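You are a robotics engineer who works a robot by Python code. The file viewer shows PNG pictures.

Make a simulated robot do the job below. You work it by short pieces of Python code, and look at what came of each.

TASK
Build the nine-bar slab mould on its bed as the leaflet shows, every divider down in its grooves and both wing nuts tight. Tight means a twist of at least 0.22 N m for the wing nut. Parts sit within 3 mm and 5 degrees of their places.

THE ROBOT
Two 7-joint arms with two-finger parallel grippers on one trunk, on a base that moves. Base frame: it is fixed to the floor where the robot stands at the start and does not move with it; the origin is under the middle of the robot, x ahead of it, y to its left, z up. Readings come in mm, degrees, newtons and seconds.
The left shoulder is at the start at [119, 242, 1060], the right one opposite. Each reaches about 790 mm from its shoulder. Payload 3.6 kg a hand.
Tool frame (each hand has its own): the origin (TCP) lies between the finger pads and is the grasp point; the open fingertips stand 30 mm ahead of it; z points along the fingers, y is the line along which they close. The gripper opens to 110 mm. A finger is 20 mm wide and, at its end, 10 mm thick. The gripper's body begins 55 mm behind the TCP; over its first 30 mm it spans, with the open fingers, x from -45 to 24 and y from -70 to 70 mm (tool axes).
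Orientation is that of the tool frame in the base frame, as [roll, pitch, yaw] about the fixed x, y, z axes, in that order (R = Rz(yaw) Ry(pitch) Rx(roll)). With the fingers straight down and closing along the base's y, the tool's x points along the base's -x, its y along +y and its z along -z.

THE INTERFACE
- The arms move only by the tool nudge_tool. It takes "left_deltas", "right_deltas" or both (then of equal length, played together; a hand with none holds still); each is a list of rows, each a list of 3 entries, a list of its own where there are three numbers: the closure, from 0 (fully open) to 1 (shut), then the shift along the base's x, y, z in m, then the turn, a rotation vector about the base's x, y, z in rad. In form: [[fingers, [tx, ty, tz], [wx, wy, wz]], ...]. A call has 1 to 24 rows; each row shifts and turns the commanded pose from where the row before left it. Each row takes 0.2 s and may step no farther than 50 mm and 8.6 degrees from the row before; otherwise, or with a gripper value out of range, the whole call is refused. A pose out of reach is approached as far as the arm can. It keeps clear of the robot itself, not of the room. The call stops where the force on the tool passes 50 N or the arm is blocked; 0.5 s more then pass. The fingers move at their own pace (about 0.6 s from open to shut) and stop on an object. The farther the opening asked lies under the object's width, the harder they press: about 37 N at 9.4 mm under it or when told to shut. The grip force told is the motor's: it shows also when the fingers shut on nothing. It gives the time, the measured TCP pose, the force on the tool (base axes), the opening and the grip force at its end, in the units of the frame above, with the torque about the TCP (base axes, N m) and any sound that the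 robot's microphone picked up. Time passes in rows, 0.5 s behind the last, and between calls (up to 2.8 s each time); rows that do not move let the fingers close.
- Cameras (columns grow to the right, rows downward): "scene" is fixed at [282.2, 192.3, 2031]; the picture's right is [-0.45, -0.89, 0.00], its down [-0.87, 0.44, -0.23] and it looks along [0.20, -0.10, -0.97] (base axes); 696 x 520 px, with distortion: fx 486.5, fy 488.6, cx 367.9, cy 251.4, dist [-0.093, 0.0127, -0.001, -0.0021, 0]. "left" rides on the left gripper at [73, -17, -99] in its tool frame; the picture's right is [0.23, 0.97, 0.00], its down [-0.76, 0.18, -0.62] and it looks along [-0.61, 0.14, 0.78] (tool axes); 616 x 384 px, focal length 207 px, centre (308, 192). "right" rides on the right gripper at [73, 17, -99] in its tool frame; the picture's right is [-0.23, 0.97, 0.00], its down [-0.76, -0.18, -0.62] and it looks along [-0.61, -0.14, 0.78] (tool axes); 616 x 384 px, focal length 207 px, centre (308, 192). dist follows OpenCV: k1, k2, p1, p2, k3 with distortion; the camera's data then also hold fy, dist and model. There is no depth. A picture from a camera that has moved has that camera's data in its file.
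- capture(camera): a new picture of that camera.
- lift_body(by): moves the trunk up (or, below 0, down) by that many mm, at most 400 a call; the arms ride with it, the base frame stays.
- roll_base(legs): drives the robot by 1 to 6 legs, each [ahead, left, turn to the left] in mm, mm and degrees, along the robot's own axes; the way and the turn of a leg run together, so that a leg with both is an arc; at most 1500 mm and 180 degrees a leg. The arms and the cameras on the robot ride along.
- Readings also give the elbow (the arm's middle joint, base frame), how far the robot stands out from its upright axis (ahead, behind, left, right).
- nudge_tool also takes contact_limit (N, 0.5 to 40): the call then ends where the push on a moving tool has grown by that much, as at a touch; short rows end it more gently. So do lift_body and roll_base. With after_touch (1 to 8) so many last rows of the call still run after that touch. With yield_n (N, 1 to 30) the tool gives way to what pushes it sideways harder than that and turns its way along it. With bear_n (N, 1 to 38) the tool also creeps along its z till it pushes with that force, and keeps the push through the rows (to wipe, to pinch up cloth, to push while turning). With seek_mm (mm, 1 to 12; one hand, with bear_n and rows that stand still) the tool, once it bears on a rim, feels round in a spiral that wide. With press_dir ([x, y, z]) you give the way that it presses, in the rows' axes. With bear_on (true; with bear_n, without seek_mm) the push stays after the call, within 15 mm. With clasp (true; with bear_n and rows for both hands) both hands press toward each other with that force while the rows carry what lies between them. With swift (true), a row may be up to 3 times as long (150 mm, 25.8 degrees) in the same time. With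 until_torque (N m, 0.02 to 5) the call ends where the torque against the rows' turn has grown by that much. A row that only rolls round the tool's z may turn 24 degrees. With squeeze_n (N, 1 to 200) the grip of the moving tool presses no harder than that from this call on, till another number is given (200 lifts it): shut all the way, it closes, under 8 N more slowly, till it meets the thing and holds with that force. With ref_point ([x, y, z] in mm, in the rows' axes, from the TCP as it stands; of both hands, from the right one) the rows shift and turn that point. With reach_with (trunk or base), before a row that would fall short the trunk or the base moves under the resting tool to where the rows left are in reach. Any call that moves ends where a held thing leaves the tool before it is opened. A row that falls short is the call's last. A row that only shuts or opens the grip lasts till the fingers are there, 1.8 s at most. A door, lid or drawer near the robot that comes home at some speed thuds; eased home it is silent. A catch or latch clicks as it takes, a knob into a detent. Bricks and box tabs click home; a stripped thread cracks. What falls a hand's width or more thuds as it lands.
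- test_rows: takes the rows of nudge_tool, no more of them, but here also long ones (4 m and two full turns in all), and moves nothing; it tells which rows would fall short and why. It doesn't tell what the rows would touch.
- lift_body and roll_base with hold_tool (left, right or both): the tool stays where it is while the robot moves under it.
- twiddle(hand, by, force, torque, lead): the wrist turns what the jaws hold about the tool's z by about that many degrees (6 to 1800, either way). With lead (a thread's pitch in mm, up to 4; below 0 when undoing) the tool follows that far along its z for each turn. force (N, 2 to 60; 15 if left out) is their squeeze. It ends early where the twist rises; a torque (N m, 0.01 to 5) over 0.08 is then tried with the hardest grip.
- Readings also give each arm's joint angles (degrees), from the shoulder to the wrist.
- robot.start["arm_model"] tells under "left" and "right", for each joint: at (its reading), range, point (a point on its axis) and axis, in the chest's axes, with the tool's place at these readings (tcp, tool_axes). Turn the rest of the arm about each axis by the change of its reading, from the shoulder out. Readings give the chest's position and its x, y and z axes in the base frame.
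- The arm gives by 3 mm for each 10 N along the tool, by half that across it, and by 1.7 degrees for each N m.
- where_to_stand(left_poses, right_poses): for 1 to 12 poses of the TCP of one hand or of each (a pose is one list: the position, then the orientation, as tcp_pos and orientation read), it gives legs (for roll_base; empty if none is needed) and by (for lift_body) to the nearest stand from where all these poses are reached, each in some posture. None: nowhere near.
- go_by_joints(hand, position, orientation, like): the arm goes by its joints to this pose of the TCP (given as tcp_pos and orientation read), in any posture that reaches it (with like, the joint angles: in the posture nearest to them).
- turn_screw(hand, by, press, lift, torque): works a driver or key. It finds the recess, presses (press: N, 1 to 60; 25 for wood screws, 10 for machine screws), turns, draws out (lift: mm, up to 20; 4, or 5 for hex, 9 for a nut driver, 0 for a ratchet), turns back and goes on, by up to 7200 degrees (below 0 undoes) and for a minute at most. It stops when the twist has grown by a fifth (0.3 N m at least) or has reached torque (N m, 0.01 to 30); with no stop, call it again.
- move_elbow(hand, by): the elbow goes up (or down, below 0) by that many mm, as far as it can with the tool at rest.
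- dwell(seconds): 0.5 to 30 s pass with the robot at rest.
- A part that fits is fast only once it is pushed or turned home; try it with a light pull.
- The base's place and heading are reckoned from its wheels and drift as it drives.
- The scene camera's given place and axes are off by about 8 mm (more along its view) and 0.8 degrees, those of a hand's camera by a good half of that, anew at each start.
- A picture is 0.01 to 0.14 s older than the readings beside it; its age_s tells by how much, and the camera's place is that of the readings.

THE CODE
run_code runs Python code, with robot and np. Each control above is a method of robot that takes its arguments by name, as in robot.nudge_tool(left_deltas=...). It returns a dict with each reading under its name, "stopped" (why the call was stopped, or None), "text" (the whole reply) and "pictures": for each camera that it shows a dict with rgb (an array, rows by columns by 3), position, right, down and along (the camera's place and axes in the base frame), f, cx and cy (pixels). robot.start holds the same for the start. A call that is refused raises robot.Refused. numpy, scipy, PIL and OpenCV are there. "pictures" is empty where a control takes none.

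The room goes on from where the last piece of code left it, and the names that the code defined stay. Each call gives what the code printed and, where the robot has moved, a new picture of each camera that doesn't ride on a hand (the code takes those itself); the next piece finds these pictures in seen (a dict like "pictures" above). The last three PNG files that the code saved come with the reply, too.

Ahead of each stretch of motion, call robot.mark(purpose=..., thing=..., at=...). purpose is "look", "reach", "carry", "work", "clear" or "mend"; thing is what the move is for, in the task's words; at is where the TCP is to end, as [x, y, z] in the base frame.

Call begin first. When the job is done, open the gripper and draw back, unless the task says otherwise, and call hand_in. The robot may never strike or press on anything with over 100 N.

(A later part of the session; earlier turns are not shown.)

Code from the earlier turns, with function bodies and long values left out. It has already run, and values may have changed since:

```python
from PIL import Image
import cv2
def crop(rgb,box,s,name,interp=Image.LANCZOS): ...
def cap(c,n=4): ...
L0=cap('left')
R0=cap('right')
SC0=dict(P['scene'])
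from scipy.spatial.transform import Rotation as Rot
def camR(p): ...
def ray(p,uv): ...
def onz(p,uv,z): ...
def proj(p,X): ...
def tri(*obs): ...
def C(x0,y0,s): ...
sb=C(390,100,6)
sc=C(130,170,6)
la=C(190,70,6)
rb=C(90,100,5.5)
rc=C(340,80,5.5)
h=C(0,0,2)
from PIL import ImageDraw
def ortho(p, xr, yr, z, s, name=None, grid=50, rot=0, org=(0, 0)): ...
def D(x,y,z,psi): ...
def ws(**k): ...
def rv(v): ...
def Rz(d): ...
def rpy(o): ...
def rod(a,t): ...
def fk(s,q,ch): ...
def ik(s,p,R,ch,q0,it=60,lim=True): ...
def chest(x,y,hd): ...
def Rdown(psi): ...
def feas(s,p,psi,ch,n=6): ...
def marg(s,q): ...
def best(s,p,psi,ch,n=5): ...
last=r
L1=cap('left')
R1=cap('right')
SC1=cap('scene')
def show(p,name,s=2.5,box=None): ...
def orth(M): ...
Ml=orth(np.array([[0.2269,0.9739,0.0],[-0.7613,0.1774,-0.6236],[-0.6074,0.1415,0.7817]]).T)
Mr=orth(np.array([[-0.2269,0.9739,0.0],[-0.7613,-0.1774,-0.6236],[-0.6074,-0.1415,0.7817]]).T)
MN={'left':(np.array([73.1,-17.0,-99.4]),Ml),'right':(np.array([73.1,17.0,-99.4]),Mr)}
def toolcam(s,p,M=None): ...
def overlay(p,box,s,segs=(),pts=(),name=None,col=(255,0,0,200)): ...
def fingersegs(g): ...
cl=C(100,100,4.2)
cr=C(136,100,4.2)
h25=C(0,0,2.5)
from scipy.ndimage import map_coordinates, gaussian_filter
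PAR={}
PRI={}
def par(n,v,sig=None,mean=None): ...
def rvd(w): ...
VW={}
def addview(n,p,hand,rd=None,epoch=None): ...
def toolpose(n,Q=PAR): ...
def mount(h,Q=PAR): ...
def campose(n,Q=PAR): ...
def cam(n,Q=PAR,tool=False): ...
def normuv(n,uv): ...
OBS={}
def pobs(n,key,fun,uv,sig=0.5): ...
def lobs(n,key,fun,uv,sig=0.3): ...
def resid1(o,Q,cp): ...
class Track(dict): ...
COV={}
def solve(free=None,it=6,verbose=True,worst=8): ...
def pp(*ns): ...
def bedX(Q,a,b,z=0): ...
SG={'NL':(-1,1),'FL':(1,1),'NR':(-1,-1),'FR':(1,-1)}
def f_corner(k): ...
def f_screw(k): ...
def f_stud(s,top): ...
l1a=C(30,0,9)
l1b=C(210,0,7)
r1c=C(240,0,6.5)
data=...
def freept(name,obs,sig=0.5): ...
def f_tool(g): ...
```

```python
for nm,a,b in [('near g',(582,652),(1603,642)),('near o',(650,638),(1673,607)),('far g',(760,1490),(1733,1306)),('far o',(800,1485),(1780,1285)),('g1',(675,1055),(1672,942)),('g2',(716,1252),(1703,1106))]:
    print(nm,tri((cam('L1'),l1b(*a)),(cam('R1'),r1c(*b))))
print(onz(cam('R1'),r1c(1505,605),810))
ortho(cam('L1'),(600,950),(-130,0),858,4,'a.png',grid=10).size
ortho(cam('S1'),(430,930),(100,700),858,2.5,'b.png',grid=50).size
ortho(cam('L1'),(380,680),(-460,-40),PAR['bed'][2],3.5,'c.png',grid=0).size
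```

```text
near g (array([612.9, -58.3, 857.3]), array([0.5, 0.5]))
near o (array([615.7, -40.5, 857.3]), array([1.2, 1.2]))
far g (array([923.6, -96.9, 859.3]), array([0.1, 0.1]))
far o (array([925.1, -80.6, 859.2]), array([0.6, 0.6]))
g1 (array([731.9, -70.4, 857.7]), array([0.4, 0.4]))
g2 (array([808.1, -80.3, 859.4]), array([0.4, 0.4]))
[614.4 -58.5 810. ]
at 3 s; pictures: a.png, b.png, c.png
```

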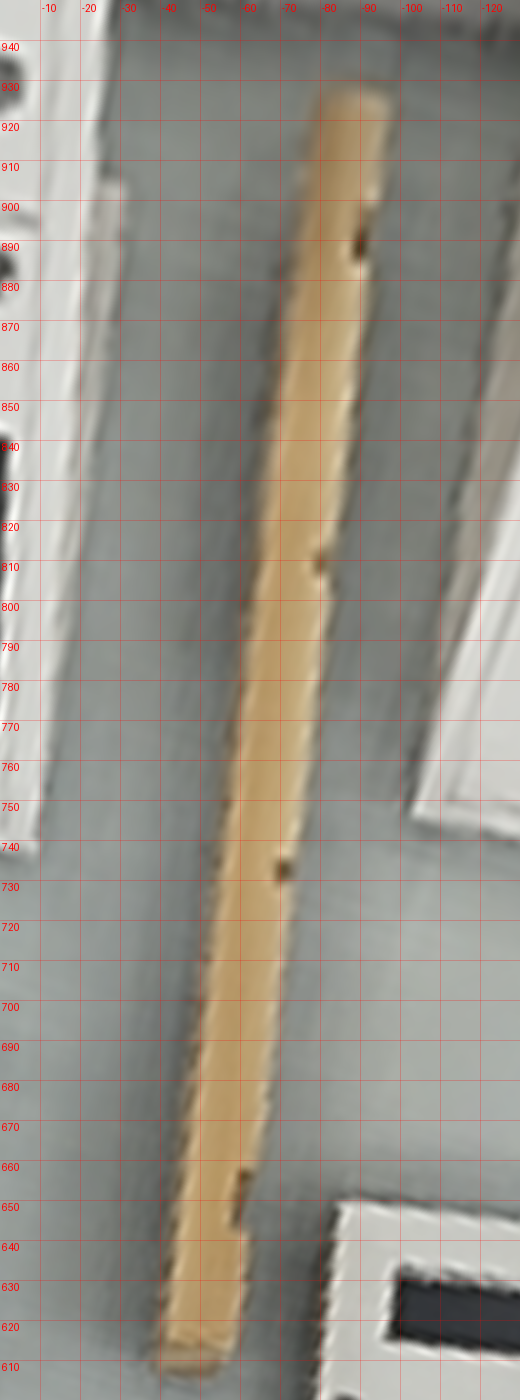

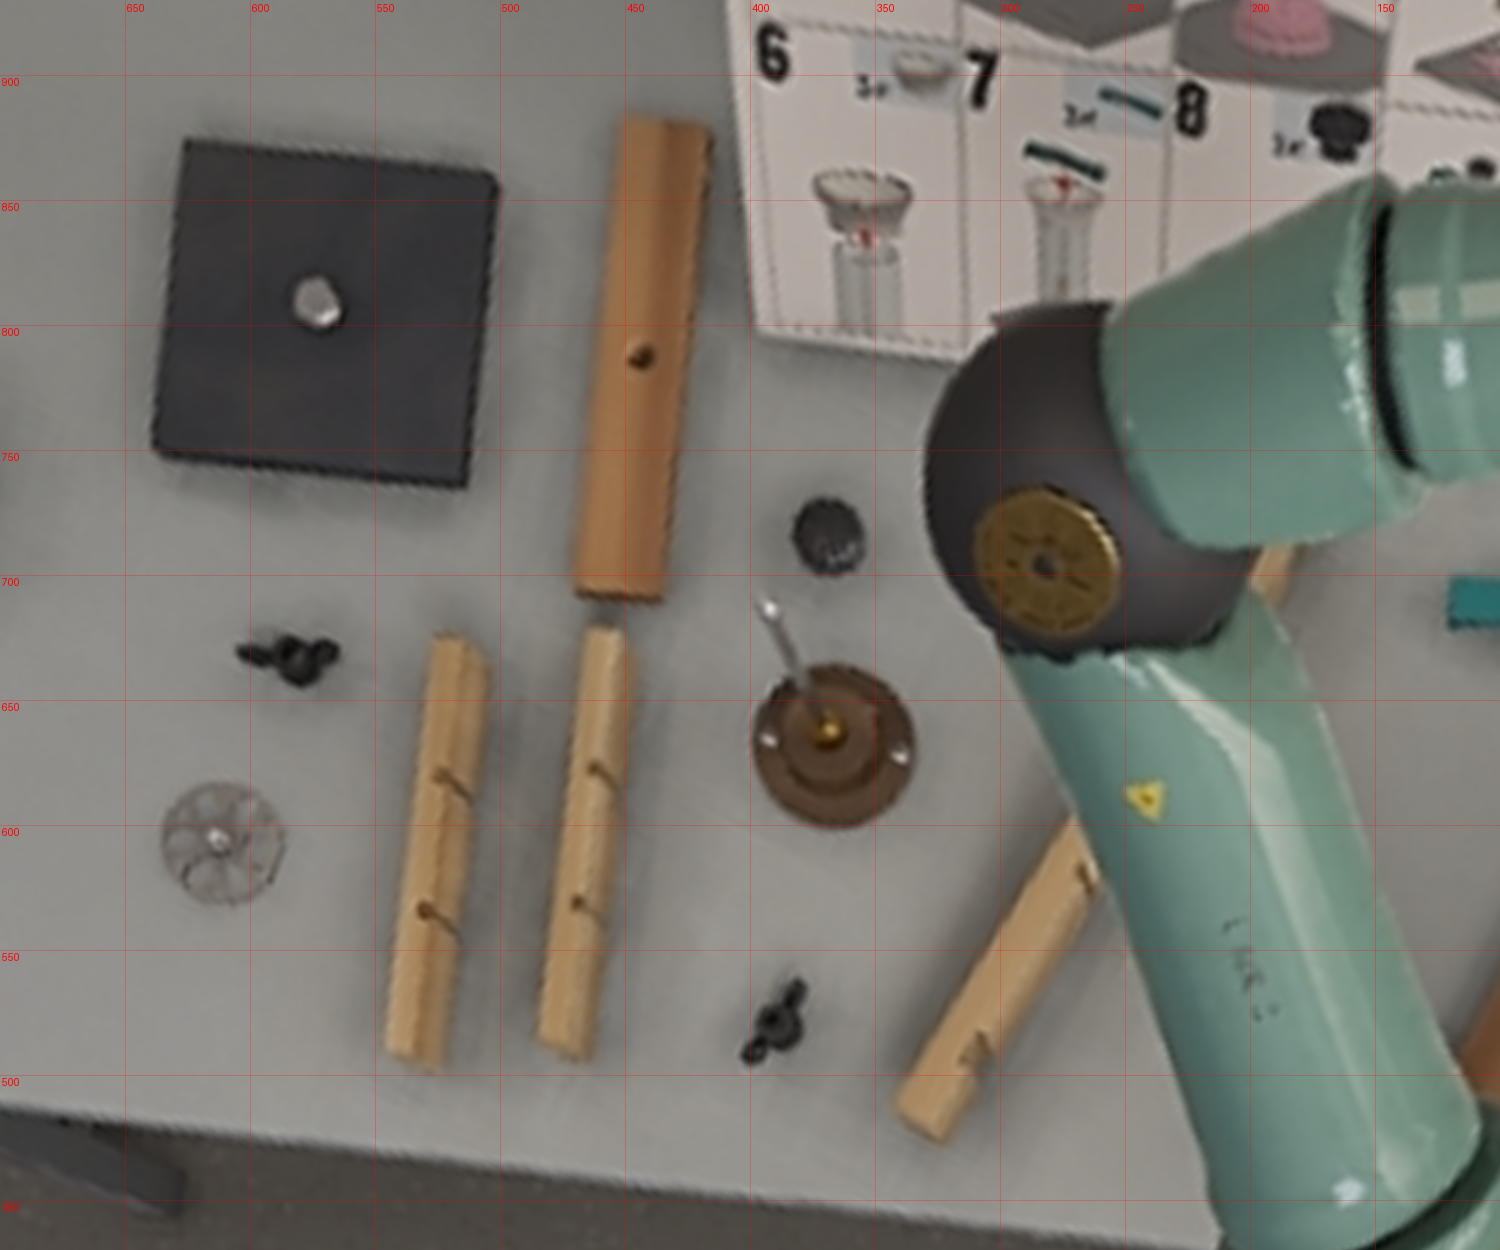

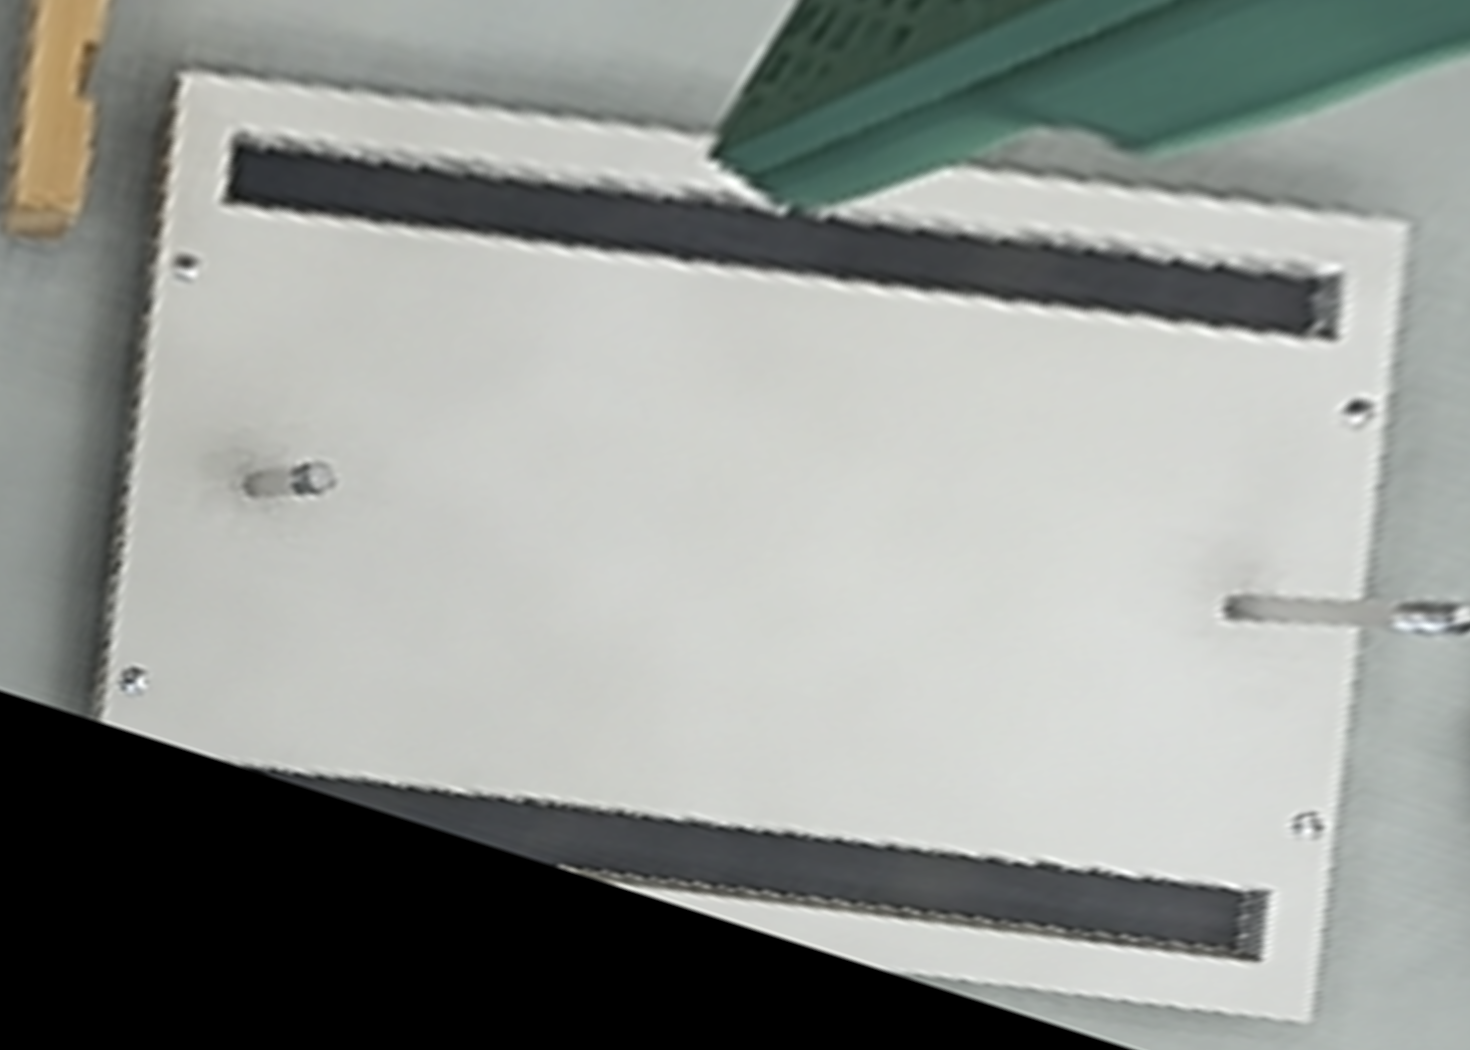

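```python
from scipy.interpolate import PchipInterpolator, CubicSpline
GR={'left':0.0,'right':0.0}
def cur(hn): return np.array(last[hn+'_tcp_pos']),rpy(last[hn+'_orientation'])
def psi_of(R): return np.degrees(np.arctan2(R[1,0],R[0,0]))
def cl_(gap): return float(np.clip(1-gap/110,0,1))
def curve(hn,wps,start=None):
    # wps: (x,y,z,psi) ; psi is followed continuously from the present one (first psi within 180 deg, the later ones as given relative to it)
    p0,R0_=start or cur(hn); s0=psi_of(R0_)
    W=np.array(wps,float); W[:,3]+=360*np.round((s0-W[0,3])/360)
    W=np.vstack([np.r_[p0,s0],W]); d=np.maximum(np.linalg.norm(np.diff(W[:,:3],axis=0),axis=1),np.abs(np.diff(W[:,3]))*5.5)+1e-6
    u=np.r_[0,np.cumsum(d)]; f=PchipInterpolator(u,W) if len(W)>2 else (lambda t:W[0]+np.outer(np.atleast_1d(t)/u[-1],W[1]-W[0]))
    uu=np.linspace(0,u[-1],600); Y=f(uu)
    c=np.r_[0,np.cumsum(np.maximum(np.linalg.norm(np.diff(Y[:,:3],axis=0),axis=1),np.abs(np.diff(Y[:,3]))*5.5)+1e-9)]
    tilt=Rot.from_matrix(Rdown(s0).T@R0_).as_rotvec()
    return Y,c,tilt
def prof(N,ramp=3):
    i=np.arange(N)+.5; v=np.minimum(1,np.minimum(i+.3,N-i+.1)/ramp); return np.r_[0,np.cumsum(v)]/v.sum()
def nrows(c,step): 
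    N=2
    while np.diff(prof(N)).max()*c[-1]>step: N+=1
    return N
def mkrows(hn,cv,N,gap=None,gfrom=0.0,gto=0.7,tilt1=(0,0,0)):
    Y,c,tilt=cv; s=prof(N); Z=np.stack([np.interp(s*c[-1],c,Y[:,k]) for k in range(4)],1)
    Rs=[Rdown(Z[i,3])@rv(tilt*(1-s[i])+np.radians(tilt1)*s[i]) for i in range(N+1)]
    g0=GR[hn]; g1=g0 if gap is None else cl_(gap); rows=[]
    for i in range(N):
        a=np.clip(((i+1)/N-gfrom)/(gto-gfrom),0,1)
        rows.append([float(g0+(g1-g0)*a),((Z[i+1,:3]-Z[i,:3])/1000).tolist(),Rot.from_matrix(Rs[i+1]@Rs[i].T).as_rotvec().tolist()])
    return rows
def brief(r,hs=('left','right')):
    print('t',r.get('clock'),'stopped:',r['stopped'])
    for s in hs: print(s,r[s+'_tcp_pos'],r[s+'_orientation'],'F',r[s+'_force'],'T',r[s+'_torque'],'gap',r[s+'_finger_gap'],r[s+'_grasp_force'],'\n     q',r[s+'_joint angles'],'elb',r[s+'_elbow'])
    known=('clock','left_','right_','trunk travel','robot x','stands out','chest')
    for l in r['text'].split('\n'):
        if not l.startswith(known): print('  |',l)
    print('chest',r['chest position'],r['robot x, y, heading'])
def send(rows,**kw):
    global last
    n=len(next(iter(rows.values())))
    k=int(np.ceil(n/24)); b=np.linspace(0,n,k+1).round().astype(int)
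    for i in range(k):
        r=robot.nudge_tool(**{s+'_deltas':v[b[i]:b[i+1]] for s,v in rows.items()},**kw); last=r
        for s,v in rows.items(): GR[s]=v[b[i+1]-1][0]
        if r['stopped']: break
    brief(r,tuple(rows)); return r
def plan(step=45,**hands):
    cvs={s:curve(s,a['wps']) for s,a in hands.items()}
    N=max(nrows(c[1],step) for c in cvs.values())
    return {s:mkrows(s,cvs[s],N,**{k:v for k,v in a.items() if k!='wps'}) for s,a in hands.items()}
def test(rows):
    n=len(next(iter(rows.values())))
    if n>24:
        def merge(v):
            o=[]
            for i in range(0,len(v),2):
                a=v[i:i+2]; R=np.eye(3)
                for x in a: R=rv(x[2])@R
                o.append([a[-1][0],np.sum([x[1] for x in a],0).tolist(),Rot.from_matrix(R).as_rotvec().tolist()])
            return o
        rows={s:merge(v) for s,v in rows.items()}
    r=robot.test_rows(**{s+'_deltas':v for s,v in rows.items()}); print(n,'rows:',r['text']); return r
rows=plan(left=dict(wps=[(700,-60.3,935,172.8)],gap=50),right=dict(wps=[(470,-450,1130,70),(555,-575,1020,-7)],gap=26))
test(rows)
```

```text
22 rows: every row is in reach
at 3 s; pictures: scene
```

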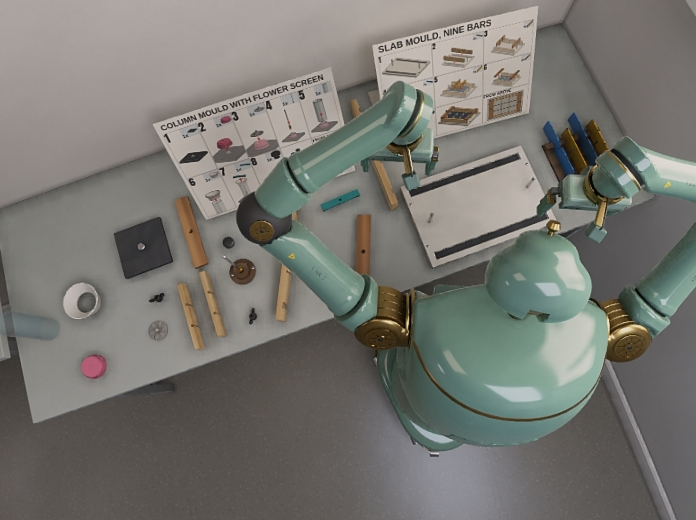

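```python
rows=plan(left=dict(wps=[(688,-58.8,935,172.8)],gap=50),right=dict(wps=[(470,-450,1130,70),(555,-575,1020,-7)],gap=26))
robot.mark(purpose='reach',thing='long wall',at=[688,-59,935])
r=send(rows)
def look(hn,n,s=2.5,name=None):
    p=cap(hn); addview(n,p,hn,None if hn=='scene' else last); 
    if name: show(p,name,s)
    return p
look('left','L2',name='a.png'); look('right','R2',name='b.png')
print(toolpose('L2')[0],toolpose('R2')[0])
```

```text
t 8.0 stopped: None
left [688.9, -60.8, 935.8] [-179.9, 0.0, 172.9] F [-0.4, -0.6, -0.4] T [-0.01, 0.0, -0.01] gap 49.9 0.1 
     q [126.8, 53.1, -104.3, 112.2, -111.3, 106.4, -133.0] elb [650.0, 226.3, 1130.8]
right [555.2, -574.4, 1021.8] [-179.7, 0.0, -6.9] F [0.0, 0.2, -0.2] T [-0.01, -0.03, 0.03] gap 26.2 0.0 
     q [121.6, 31.8, -89.4, 61.4, -129.9, 131.1, -40.9] elb [272.8, -545.5, 1137.2]
  | left joints allow a turn about the tool's z of: [40.0, -330.0]
  | right joints allow a turn about the tool's z of: [230.0, -130.0]
chest [221.1, -71.7, 1066.5] [137.4, -20.9, -30.5]
[688.7 -60.3 935.2] [ 555.  -574.3 1022.1]
at 8 s; pictures: scene, a.png, b.png
```

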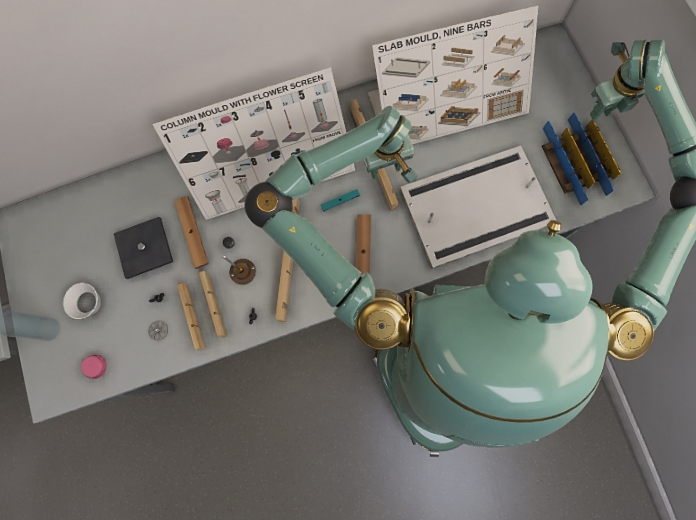

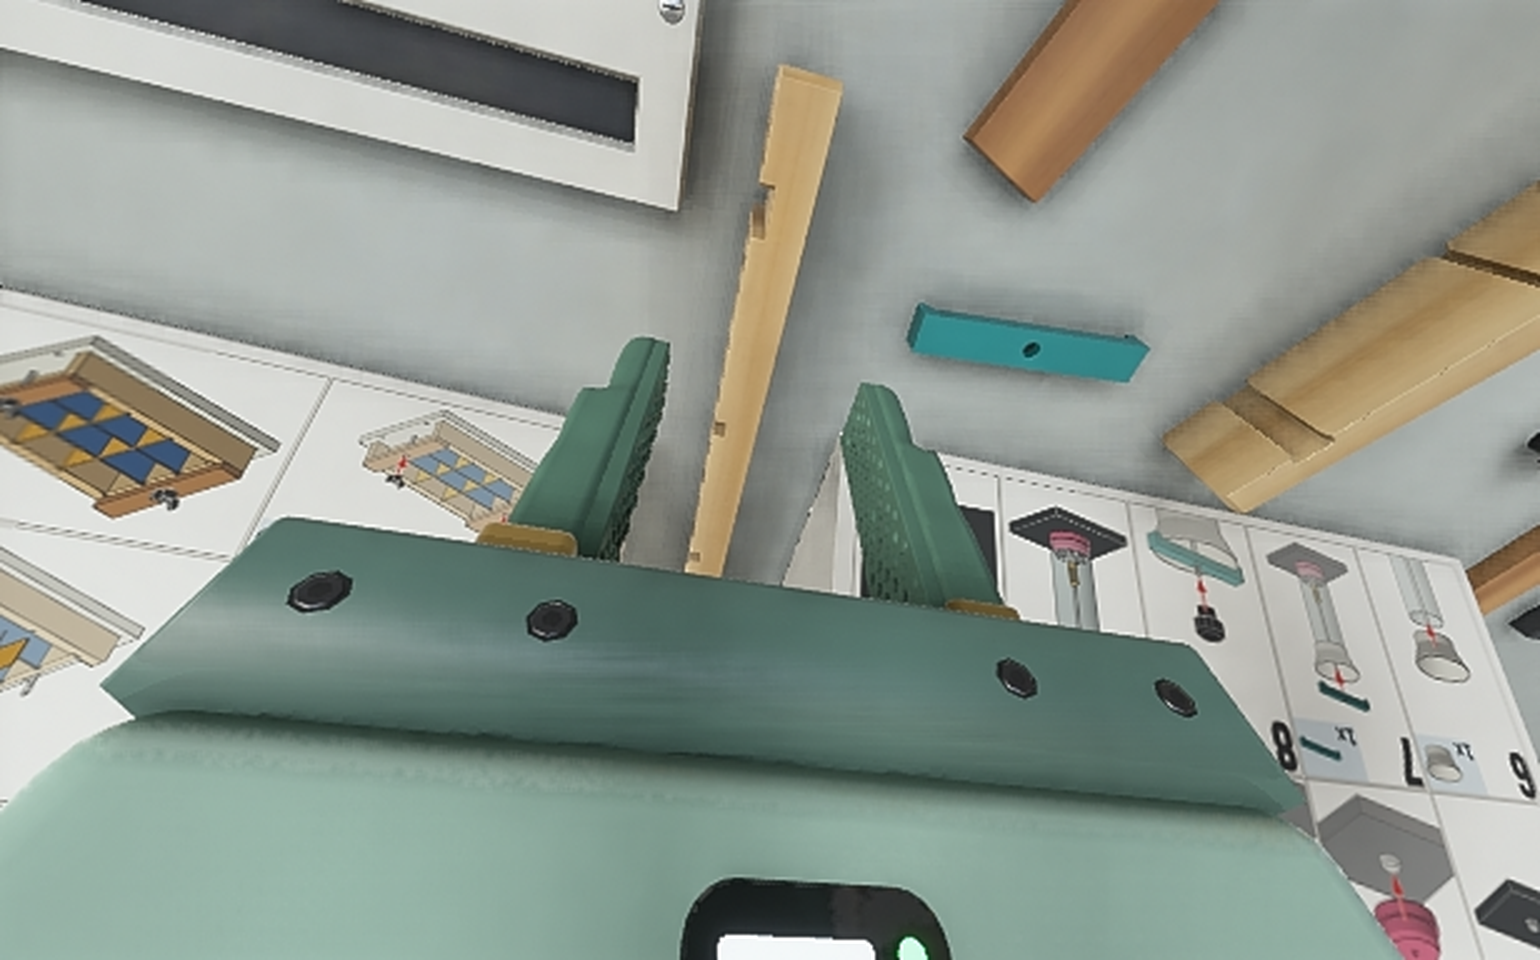

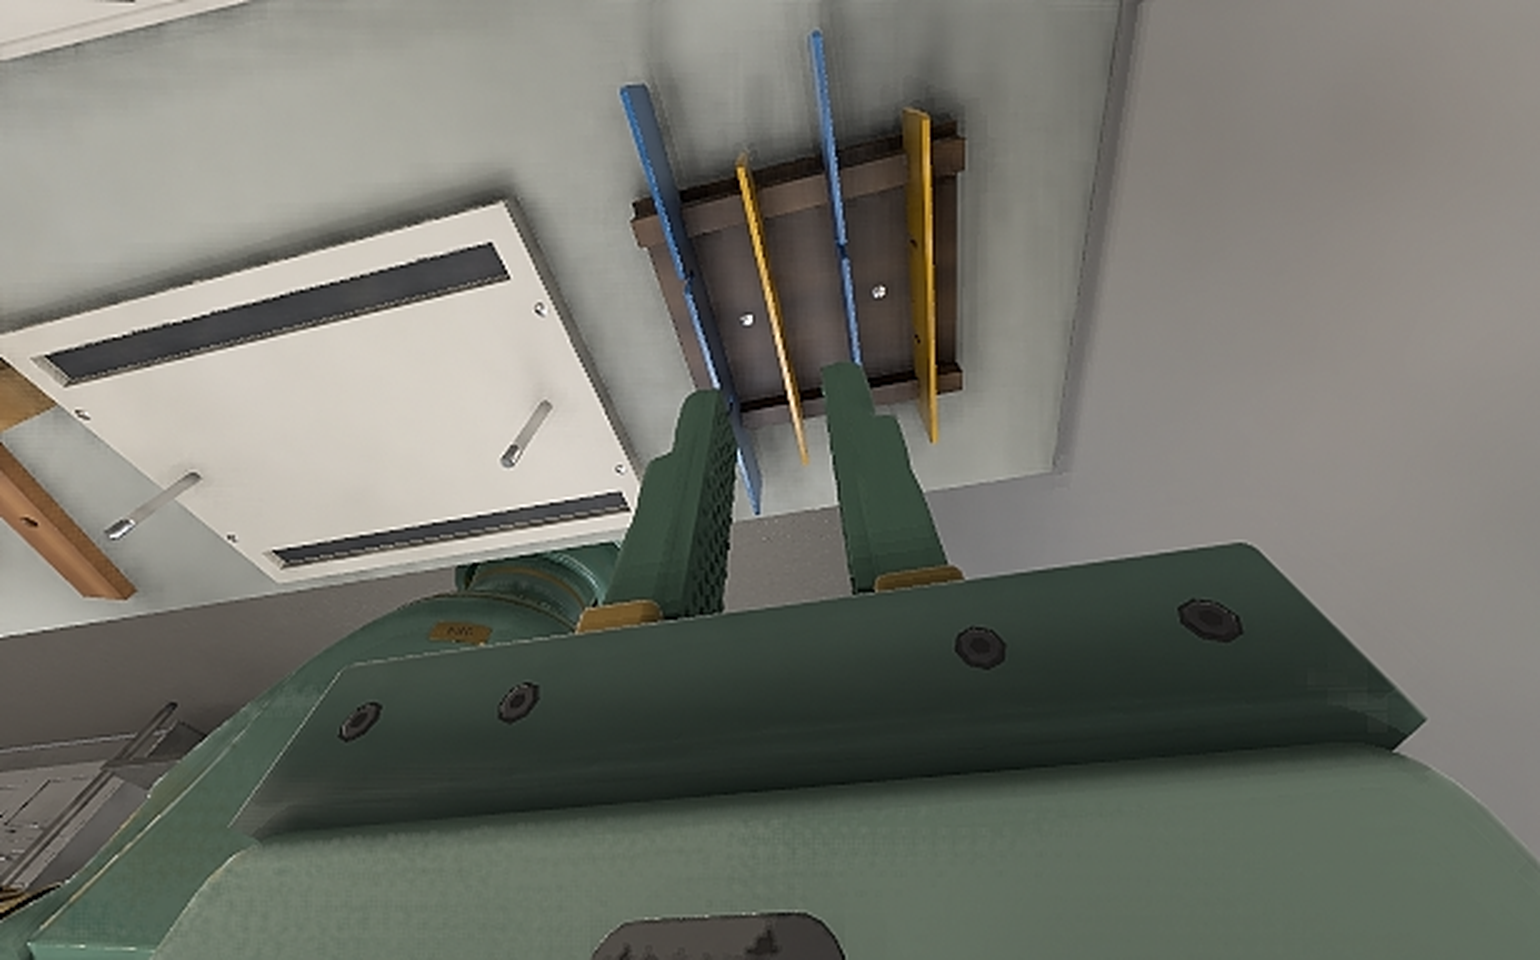

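```python
show(cam('L2'),'a.png',10,(225,0,365,130)); show(cam('R2'),'b.png',5.5,(0,70,270,250)); show(cam('L2'),'c.png',10,(240,120,380,245))
```

```text
at 8 s; pictures: a.png, b.png, c.png
```

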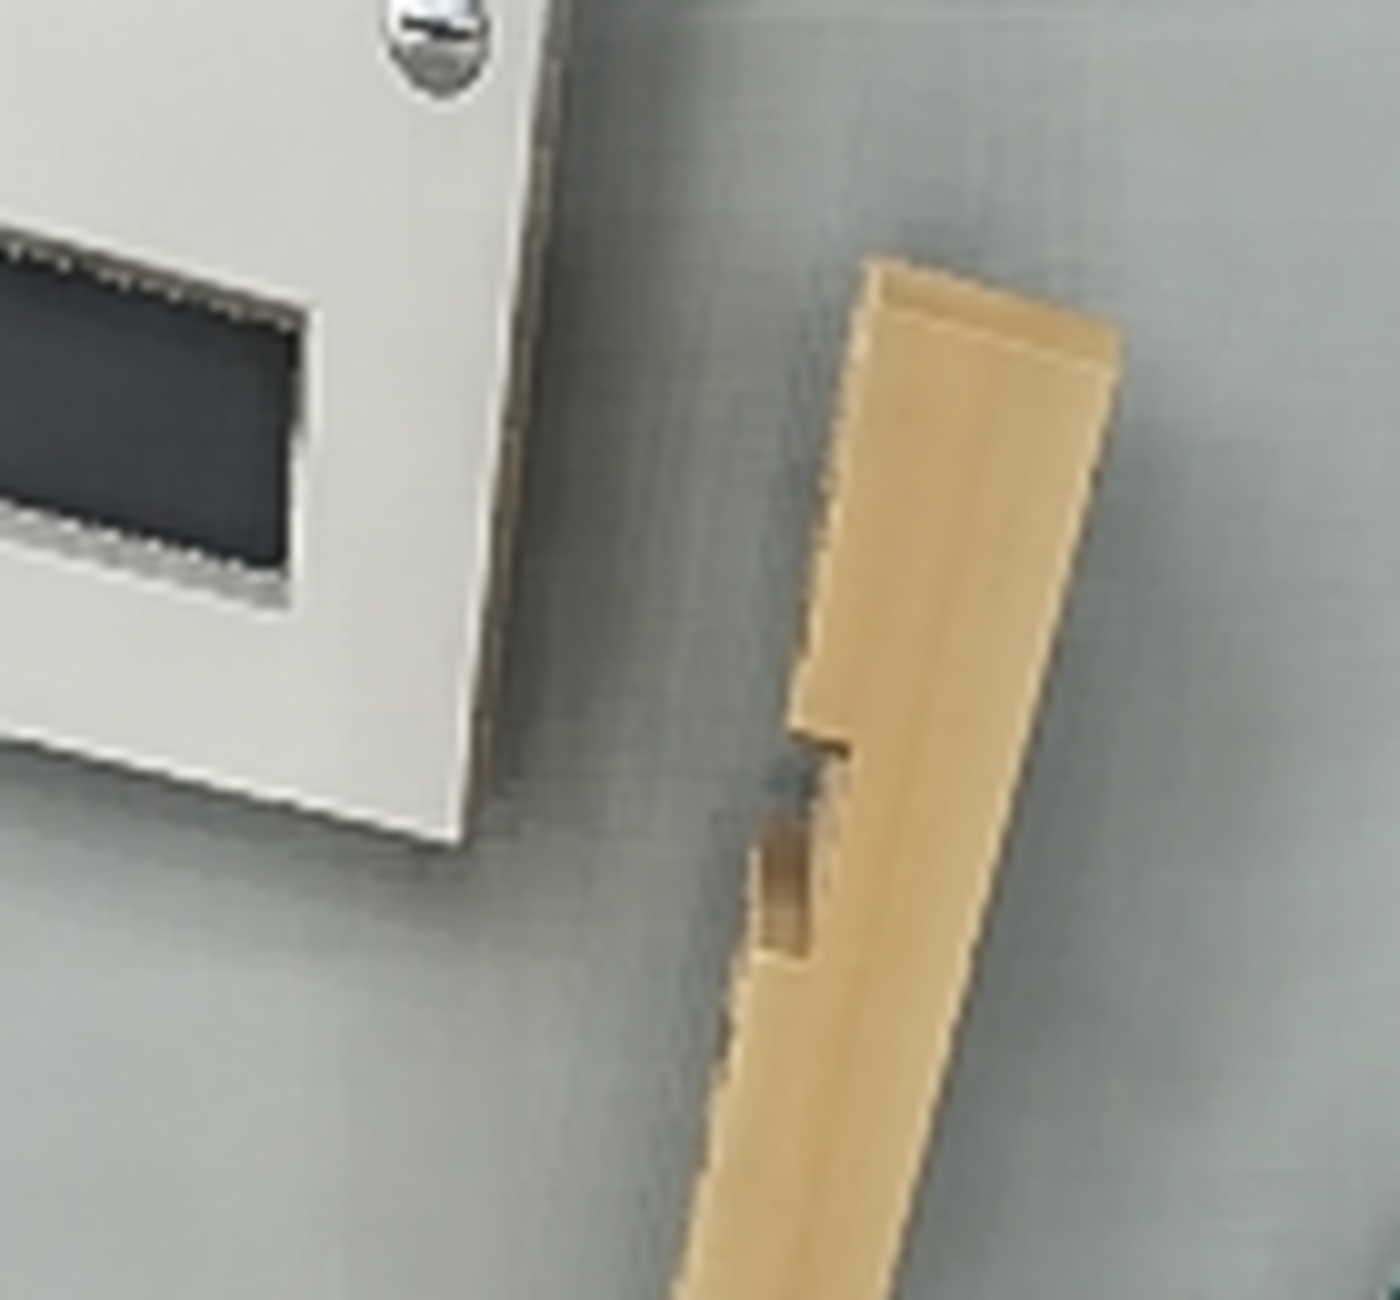

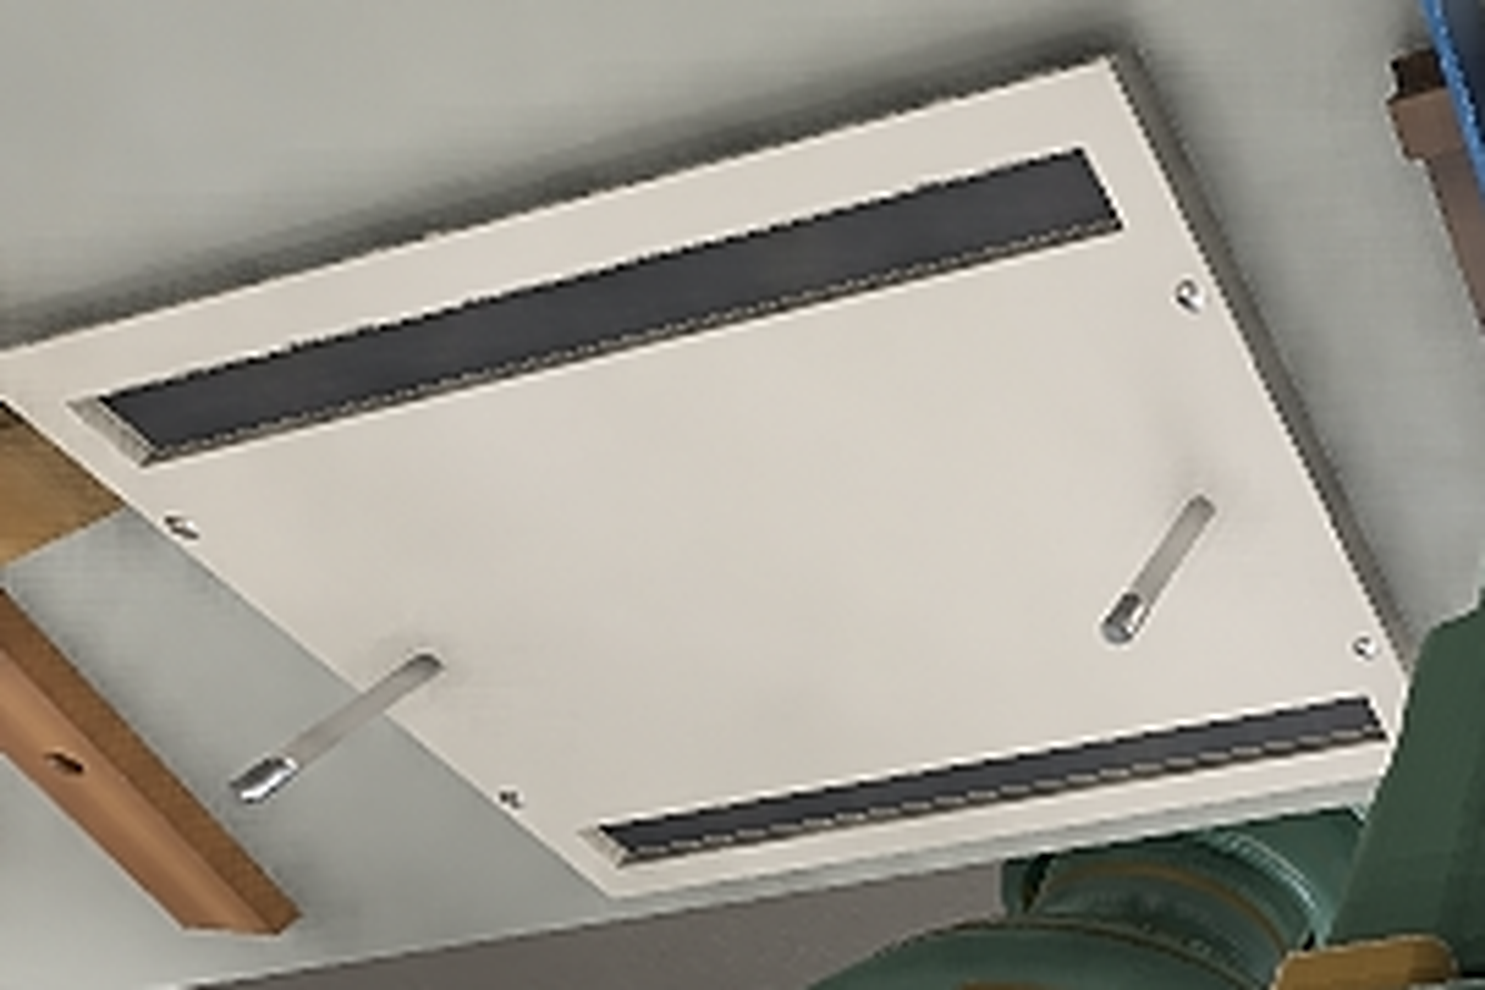

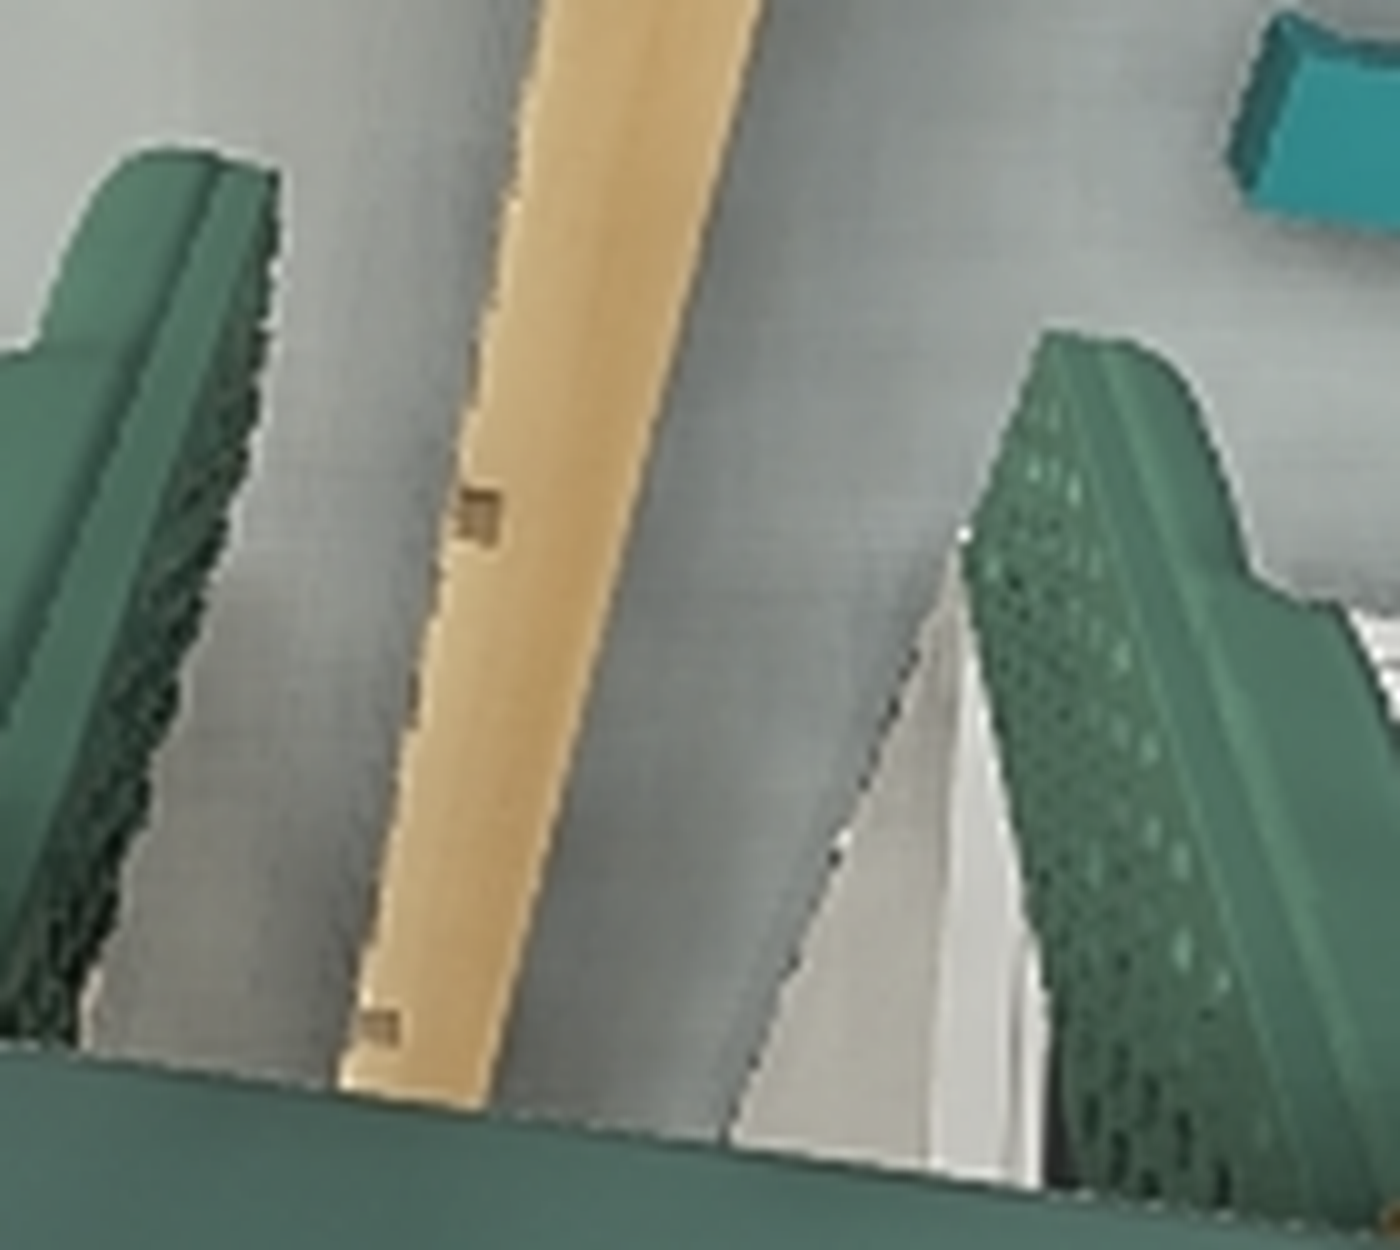

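```python
par('table',[809],[5])
par('chan',[78.5,98.5,158.5,5],[3,3,3,2])  # inner, outer, half length (at the top), depth
def f_ch(sa,io,sb_,z=0): return lambda Q,n:bedX(Q,sa*Q['chan'][io],sb_*Q['chan'][2],-z*Q['chan'][3])
l2a=C(225,0,10); r2b=C(0,70,5.5); l2c=C(240,120,10)
def addbed(n,dd):
    for k,uv in dd.items():
        if k[0]=='k': fun=f_ch(SG[k[1:3]][0],0 if k[3]=='i' else 1,SG[k[1:3]][1])
        else: fun={'c':lambda:f_corner(k[1:]),'s':lambda:f_screw(k[1:]),'t':lambda:f_stud(1 if k[1]=='L' else -1,1),'b':lambda:f_stud(1 if k[1]=='L' else -1,0)}[k[0]]()
        pobs(n,k,fun,uv,0.4 if k[0] in 'cs' else 0.6)
addbed('L2',dict(cFL=l2a(462,848),sFL=l2a(438,35),kFLi=l2a(312,308),kFLo=l2a(292,612)))
addbed('R2',dict(cFR=r2b(1108,55),cNL=r2b(612,897),sFR=r2b(1189,295),sNR=r2b(1365,647),sFL=r2b(180,527),sNL=r2b(511,798),tR=r2b(1117,630),bR=r2b(1203,504),tL=r2b(245,792),bL=r2b(430,661),kFRo=r2b(1084,146),kFRi=r2b(1125,229),kFLo=r2b(66,403),kFLi=r2b(143,467),kNLi=r2b(578,830),kNLo=r2b(620,866),kNRi=r2b(1366,696),kNRo=r2b(1388,739)))
addbed('L1',dict(kNRo=l1a(277,253),kNRi=l1a(372,388),kFRi=l1a(945,1162),kFRo=l1a(1005,1237),kFLi=l1b(453,706),kFLo=l1b(470,780)))
addbed('R1',dict(kNLo=r1c(1227,170),kNLi=r1c(1251,255),kNRo=r1c(291,869),kNRi=r1c(327,909),kFRi=r1c(569,1201),kFRo=r1c(594,1231),kFLi=r1c(1393,735),kFLo=r1c(1404,790)))
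pobs('L2','teal',lambda Q,n:Q['teal'],h25(1031,349),0.6); pobs('R2','hole1',lambda Q,n:Q['hole1'],r2b(64,763),0.6)
# generic parts: pose parameter per state
ST={}   # (obj,view)->state
STATE={} # obj -> present state
def objpose(Q,st,n):
    kind,pn=st[:2]; p=Q[pn]
    if kind=='table': return np.array([p[0],p[1],Q['table'][0]+(st[2] if len(st)>2 else 0)]),rvd([0,0,p[2]])
    if kind=='bed': return bedX(Q,p[0],p[1],p[2]),rvd([0,0,Q['bed'][3]])@rvd([p[4],p[5],0])@rvd([0,0,p[3]])
    if kind=='hand':
        t,R=toolpose(st[2],Q); return t+R@p[:3],R@rvd([p[4],p[5],0])@np.diag([1.,-1,-1])@rvd([0,0,p[3]])
def f_obj(st,g):
    def f(Q,n):
        t,R=objpose(Q,st,n); return np.atleast_2d(np.array(g(Q),float))@R.T+t
    return f
par('lw',[156.5,9,48,38.3,113,129,4.5],[3,1,3,2,3,3,1.5]); par('wA',[769.3,-69,-7.2])
sA=('table','wA')
def lwp(su,sw,top=1,du=0,dz=0): return lambda Q:(su*(Q['lw'][0]-du),sw*Q['lw'][1],Q['lw'][2]*top-dz)
def lwg(su,dep=0.5): return lambda Q:(su*Q['lw'][3],-Q['lw'][1]+dep*Q['lw'][6],Q['lw'][2])
def lwh(su,io,dep): return lambda Q:(su*Q['lw'][4+io],-Q['lw'][1]+dep*Q['lw'][6],Q['lw'][2])
for n,key,g,uv,sg in [('L1','g1',lwg(-1),l1b(675,1055),.6),('L1','g2',lwg(1),l1b(716,1252),.7),('R1','g1',lwg(-1),r1c(1670,942),.8),('R1','g2',lwg(1),r1c(1702,1106),.8),
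  ('L1','fg',lwp(1,-1),l1b(760,1490),.8),('L1','fo',lwp(1,1),l1b(800,1485),.8),('R1','fg',lwp(1,-1),r1c(1733,1306),.8),('R1','fo',lwp(1,1),r1c(1780,1285),.8),
  ('L2','g1',lwg(-1),l2c(476,517),.5),('L2','g2',lwg(1),l2c(378,1029),.5),('L2','ho0',lwh(-1,1,0),l2a(788,728),.5),('L2','ho1',lwh(-1,1,1),l2a(851,742),.5),('L2','hi0',lwh(-1,0,0),l2a(745,948),.7),('L2','hi1',lwh(-1,0,1),l2a(808,960),.5),
  ('L2','ng',lwp(-1,-1,1,0,2),l2a(864,258),.7),('L2','no',lwp(-1,1,1,0,2),l2a(1126,327),.7)]:
    pobs(n,'A'+key,f_obj(sA,g),uv,sg)
def chan_img(rgb,mode):
    x=rgb.astype(float)
    return {'lum':x.mean(2),'wood':x[...,0]-x[...,2],'blue':x[...,2]-x[...,0],'yel':(x[...,0]+x[...,1])/2-x[...,2]}[mode]
def findedge(n,fun,mode='lum',pol=0,rng_=2.5,t0=0.03,t1=0.97,skip=None,mingrad=4,ref=None):
    # ref: a 3D point on the brighter (higher) side, if pol is not given
    p=cam(n); A,B=fun(PAR,n); im=chan_img(p['rgb'],mode); H,W=im.shape
    T=np.linspace(t0,t1,1500); X=A+np.outer(T,B-A); ok=((X-p['position'])@camR(p))[:,2]>20; X=X[ok]; T=T[ok]
    if len(X)<5: return None
    uv=proj(p,X); ok=(uv[:,0]>4)&(uv[:,0]<W-4)&(uv[:,1]>4)&(uv[:,1]<H-4); uv=uv[ok];X=X[ok];T=T[ok]
    if len(uv)<5: return None
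    L=np.r_[0,np.cumsum(np.linalg.norm(np.diff(uv,axis=0),axis=1))]
    if L[-1]<6: return None
    idx=np.unique(np.searchsorted(L,np.arange(0,L[-1],0.7))); d=uv[-1]-uv[0]; d/=np.linalg.norm(d); nr=np.array([-d[1],d[0]])
    if ref is not None: pol=np.sign((proj(p,X[len(X)//2]+ref)[0]-uv[len(X)//2])@nr)
    gm=gripmask(n); offs=np.arange(-rng_-1,rng_+1.01,0.25); out=[]
    for i in idx:
        if skip and skip(T[i]): continue
        q=uv[i]+np.outer(offs,nr)-0.5
        if gm is not None and gm[np.clip(q[:,1].round().astype(int),0,H-1),np.clip(q[:,0].round().astype(int),0,W-1)].any(): continue
        v=map_coordinates(im,[q[:,1],q[:,0]],order=1,mode='nearest'); g=(v[4:]-v[:-4]); g=g*pol if pol else np.abs(g); o=offs[2:-2]
        j=np.argmax(g)
        if g[j]<mingrad or j<2 or j>len(g)-3: continue
        lo,hi=max(0,j-4),min(len(g),j+5); w=np.maximum(g[lo:hi]-0.3*g[j],0); out.append((L[i],(o[lo:hi]*w).sum()/w.sum(),*uv[i]))
    if len(out)<8: return None
    out=np.array(out); w=np.abs(out[:,1]-np.median(out[:,1]))<1.5; 
    if w.sum()<8: return None
    for k in range(5):
        c=np.polyfit(out[w,0],out[w,1],1); e=out[:,1]-np.polyval(c,out[:,0]); s=max(0.2,1.48*np.median(np.abs(e[w]))); w=np.abs(e)<2.5*s
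    o=out[w]; ii=[int(len(o)*.12),int(len(o)*.88)]
    return np.array([o[i,2:]+nr*np.polyval(c,o[i,0]) for i in ii]),w.sum(),len(idx),s,np.polyval(c,o[ii,0])
GM={}
def gripmask(n):
    v=VW[n]
    if v['hand']=='scene': return None
    if n not in GM:
        x=gaussian_filter(v['rgb'].astype(float),(.7,.7,0)); m=((x[...,1]-x[...,0])>0.16*x[...,1]+3)&(x[...,1]>x[...,2]-2)
        m=cv2.morphologyEx(m.astype(np.uint8),cv2.MORPH_OPEN,np.ones((3,3),np.uint8))
        jj,ii=np.meshgrid(np.arange(616),np.arange(384))
        m|=((ii>205+(jj-112)*0.14)&(jj>90)&(jj<490) if v['hand']=='left' else (ii>264-(jj-137)*0.136)&(jj>125)&(jj<520)).astype(np.uint8)
        GM[n]=cv2.dilate(m,np.ones((3,3),np.uint8))>0
    return GM[n]
def edge(n,key,fun,sig=0.25,quiet=False,**kw):
    e=findedge(n,fun,**kw)
    if e is None: OBS.pop((n,key),None); 
    if e is None:
        if not quiet: print(n,key,'none')
        return
    uv,k,tot,s,o=e; lobs(n,key,fun,uv,np.hypot(sig,1.5*s/np.sqrt(k/4)))
    if not quiet: print(n,key,'pts %d/%d sd %.2f off'%(k,tot,s),o.round(2).tolist())
solve(); 
BE={'eN':('NL','NR',(1,0)),'eF':('FL','FR',(-1,0)),'eL':('NL','FL',(0,-1)),'eR':('NR','FR',(0,1))}
def f_bedge(k): return lambda Q,n:np.array([f_corner(BE[k][0])(Q,n),f_corner(BE[k][1])(Q,n)])
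def bededges(n,ks=('eN','eF','eL','eR'),**kw):
    for k in ks: edge(n,k,f_bedge(k),ref=Rz(-7)@np.array([*BE[k][2],0]),**{'rng_':2,**kw})
for n in ('L0','R0','L1','R1','L2','R2'): bededges(n)
def f_seg(st,g1,g2): return f_obj(st,lambda Q:[g1(Q),g2(Q)])
edge('L2','Ao',f_seg(sA,lwp(-1,1),lwp(1,1)),mode='wood',ref=np.array([0,-1.,0]))
edge('L2','Ag',f_seg(sA,lwp(-1,-1),lwp(1,-1)),mode='wood',ref=np.array([0,1.,0]))
edge('R1','Ao',f_seg(sA,lwp(-1,1),lwp(1,1)),mode='wood',ref=np.array([0,-1.,0]))
edge('R1','Agb',f_seg(sA,lwp(-1,-1,0,0,-1),lwp(1,-1,0,0,-1)),mode='wood',ref=np.array([0,1.,0]),sig=0.5,t1=0.7)
solve(); pp('m_left','m_right','m_scene','e0','bed','bedD','chan','screw','stud','fing','table','lw','wA','v_L1','v_L2','v_R1','v_R2')
```

```text
n 298 rms z 0.51
   ('L1', 'tip2') [-0.7, -2.04]
   ('L0', 'bL') [0.63, -1.18]
   ('R1', 'cFR') [-0.67, -0.26]
   ('R2', 'cFR') [-0.34, 0.57]
   ('R2', 'kFRo') [-0.8, -0.5]
   ('S0', 'tR') [0.76, -0.19]
   ('L1', 'tR') [0.75, 0.11]
   ('L1', 'sFR') [0.0, 0.5]
L0 eN pts 179/179 sd 0.20 off [-0.31, -0.28]
L0 eF pts 215/215 sd 0.20 off [-0.31, -0.31]
L0 eL pts 145/145 sd 0.20 off [-0.37, -0.15]
L0 eR none
R0 eN pts 208/208 sd 0.23 off [-0.08, -0.06]
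R0 eF pts 146/160 sd 0.24 off [-0.21, -0.23]
R0 eL pts 106/106 sd 0.20 off [0.33, 0.07]
R0 eR pts 67/109 sd 0.20 off [0.22, 0.26]
L1 eN pts 69/69 sd 0.20 off [0.05, 0.08]
L1 eF pts 152/201 sd 0.20 off [-0.14, -0.15]
L1 eL pts 157/162 sd 0.20 off [-0.18, -0.18]
L1 eR pts 204/213 sd 0.20 off [0.02, 0.16]
R1 eN pts 272/272 sd 0.20 off [0.01, 0.16]
R1 eF pts 155/208 sd 0.20 off [-0.19, -0.21]
R1 eL pts 157/157 sd 0.20 off [-0.3, -0.22]
R1 eR pts 113/113 sd 0.20 off [0.12, 0.16]
L2 eN none
L2 eF pts 376/376 sd 0.20 off [0.24, 0.44]
L2 eL pts 105/105 sd 0.20 off [0.28, 0.28]
L2 eR none
R2 eN pts 195/207 sd 0.20 off [0.31, 0.36]
R2 eF pts 277/281 sd 0.20 off [0.03, 0.18]
R2 eL pts 177/194 sd 0.20 off [-0.46, -0.51]
R2 eR pts 169/191 sd 0.20 off [0.06, 0.14]
L2 Ao pts 264/325 sd 0.20 off [-0.33, 0.15]
L2 Ag pts 250/329 sd 0.23 off [0.49, 0.67]
R1 Ao pts 142/142 sd 0.20 off [0.35, 0.43]
R1 Agb pts 88/103 sd 0.20 off [1.05, 0.94]
n 348 rms z 0.53
   ('L1', 'tip2') [-0.68, -2.03]
   ('R1', 'cFR') [-0.73, -0.15]
   ('R2', 'cFR') [-0.2, 0.65]
   ('L0', 'bL') [0.68, -0.95]
   ('L0', 'sNL') [0.09, 0.62]
   ('L1', 'tR') [0.84, 0.03]
   ('L1', 'sNR') [-0.3, -0.54]
   ('R2', 'kNLi') [-0.8, 0.05]
m_left [-3.81, 3.23, 3.01, -0.39, -0.33, 0.35] +- [0.48, 0.24, 1.24, 0.06, 0.08, 0.08]
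m_right [-2.07, -2.17, 4.05, 0.33, 0.26, -0.38] +- [0.5, 0.23, 1.23, 0.05, 0.07, 0.07]
m_scene [0.99, 4.75, -1.21, -0.16, -0.49, -0.42] +- [6.64, 4.65, 3.61, 0.21, 0.31, 0.11]
e0 [0.72, 0.2, 0.12] +- [0.63, 0.63, 0.08]
bed [527.69, -256.04, 819.14, -7.12] +- [0.33, 0.31, 1.35, 0.07]
bedD [115.81, 177.82] +- [0.15, 0.18]
chan [79.21, 100.22, 161.36, 5.0] +- [0.26, 0.28, 0.25, 2.0]
screw [59.98, 169.92, 0.65] +- [0.16, 0.22, 0.27]
stud [142.11, 62.16] +- [0.3, 0.52]
fing [55.62, 9.35, 27.67] +- [0.36, 0.19, 1.19]
table [804.35] +- [1.91]
lw [157.93, 9.18, 49.07, 39.08, 113.78, 129.61, 5.45] +- [0.85, 0.12, 1.46, 0.5, 0.7, 0.74, 0.29]
wA [776.2, -71.9, -7.09] +- [0.97, 0.47, 0.11]
v_L1 [0.17, -0.16, 0.12, -0.01, -0.01, -0.02] +- [0.34, 0.33, 0.32, 0.04, 0.05, 0.04]
v_L2 [-0.06, 0.31, 0.03, 0.01, 0.01, 0.02] +- [0.34, 0.33, 0.36, 0.05, 0.05, 0.04]
v_R1 [-0.02, -0.28, -0.09, -0.02, 0.01, -0.03] +- [0.35, 0.36, 0.34, 0.05, 0.04, 0.04]
v_R2 [-0.11, 0.12, -0.22, -0.04, 0.0, 0.02] +- [0.39, 0.37, 0.36, 0.04, 0.05, 0.04]
at 8 s; pictures: none, as the robot has not moved
```

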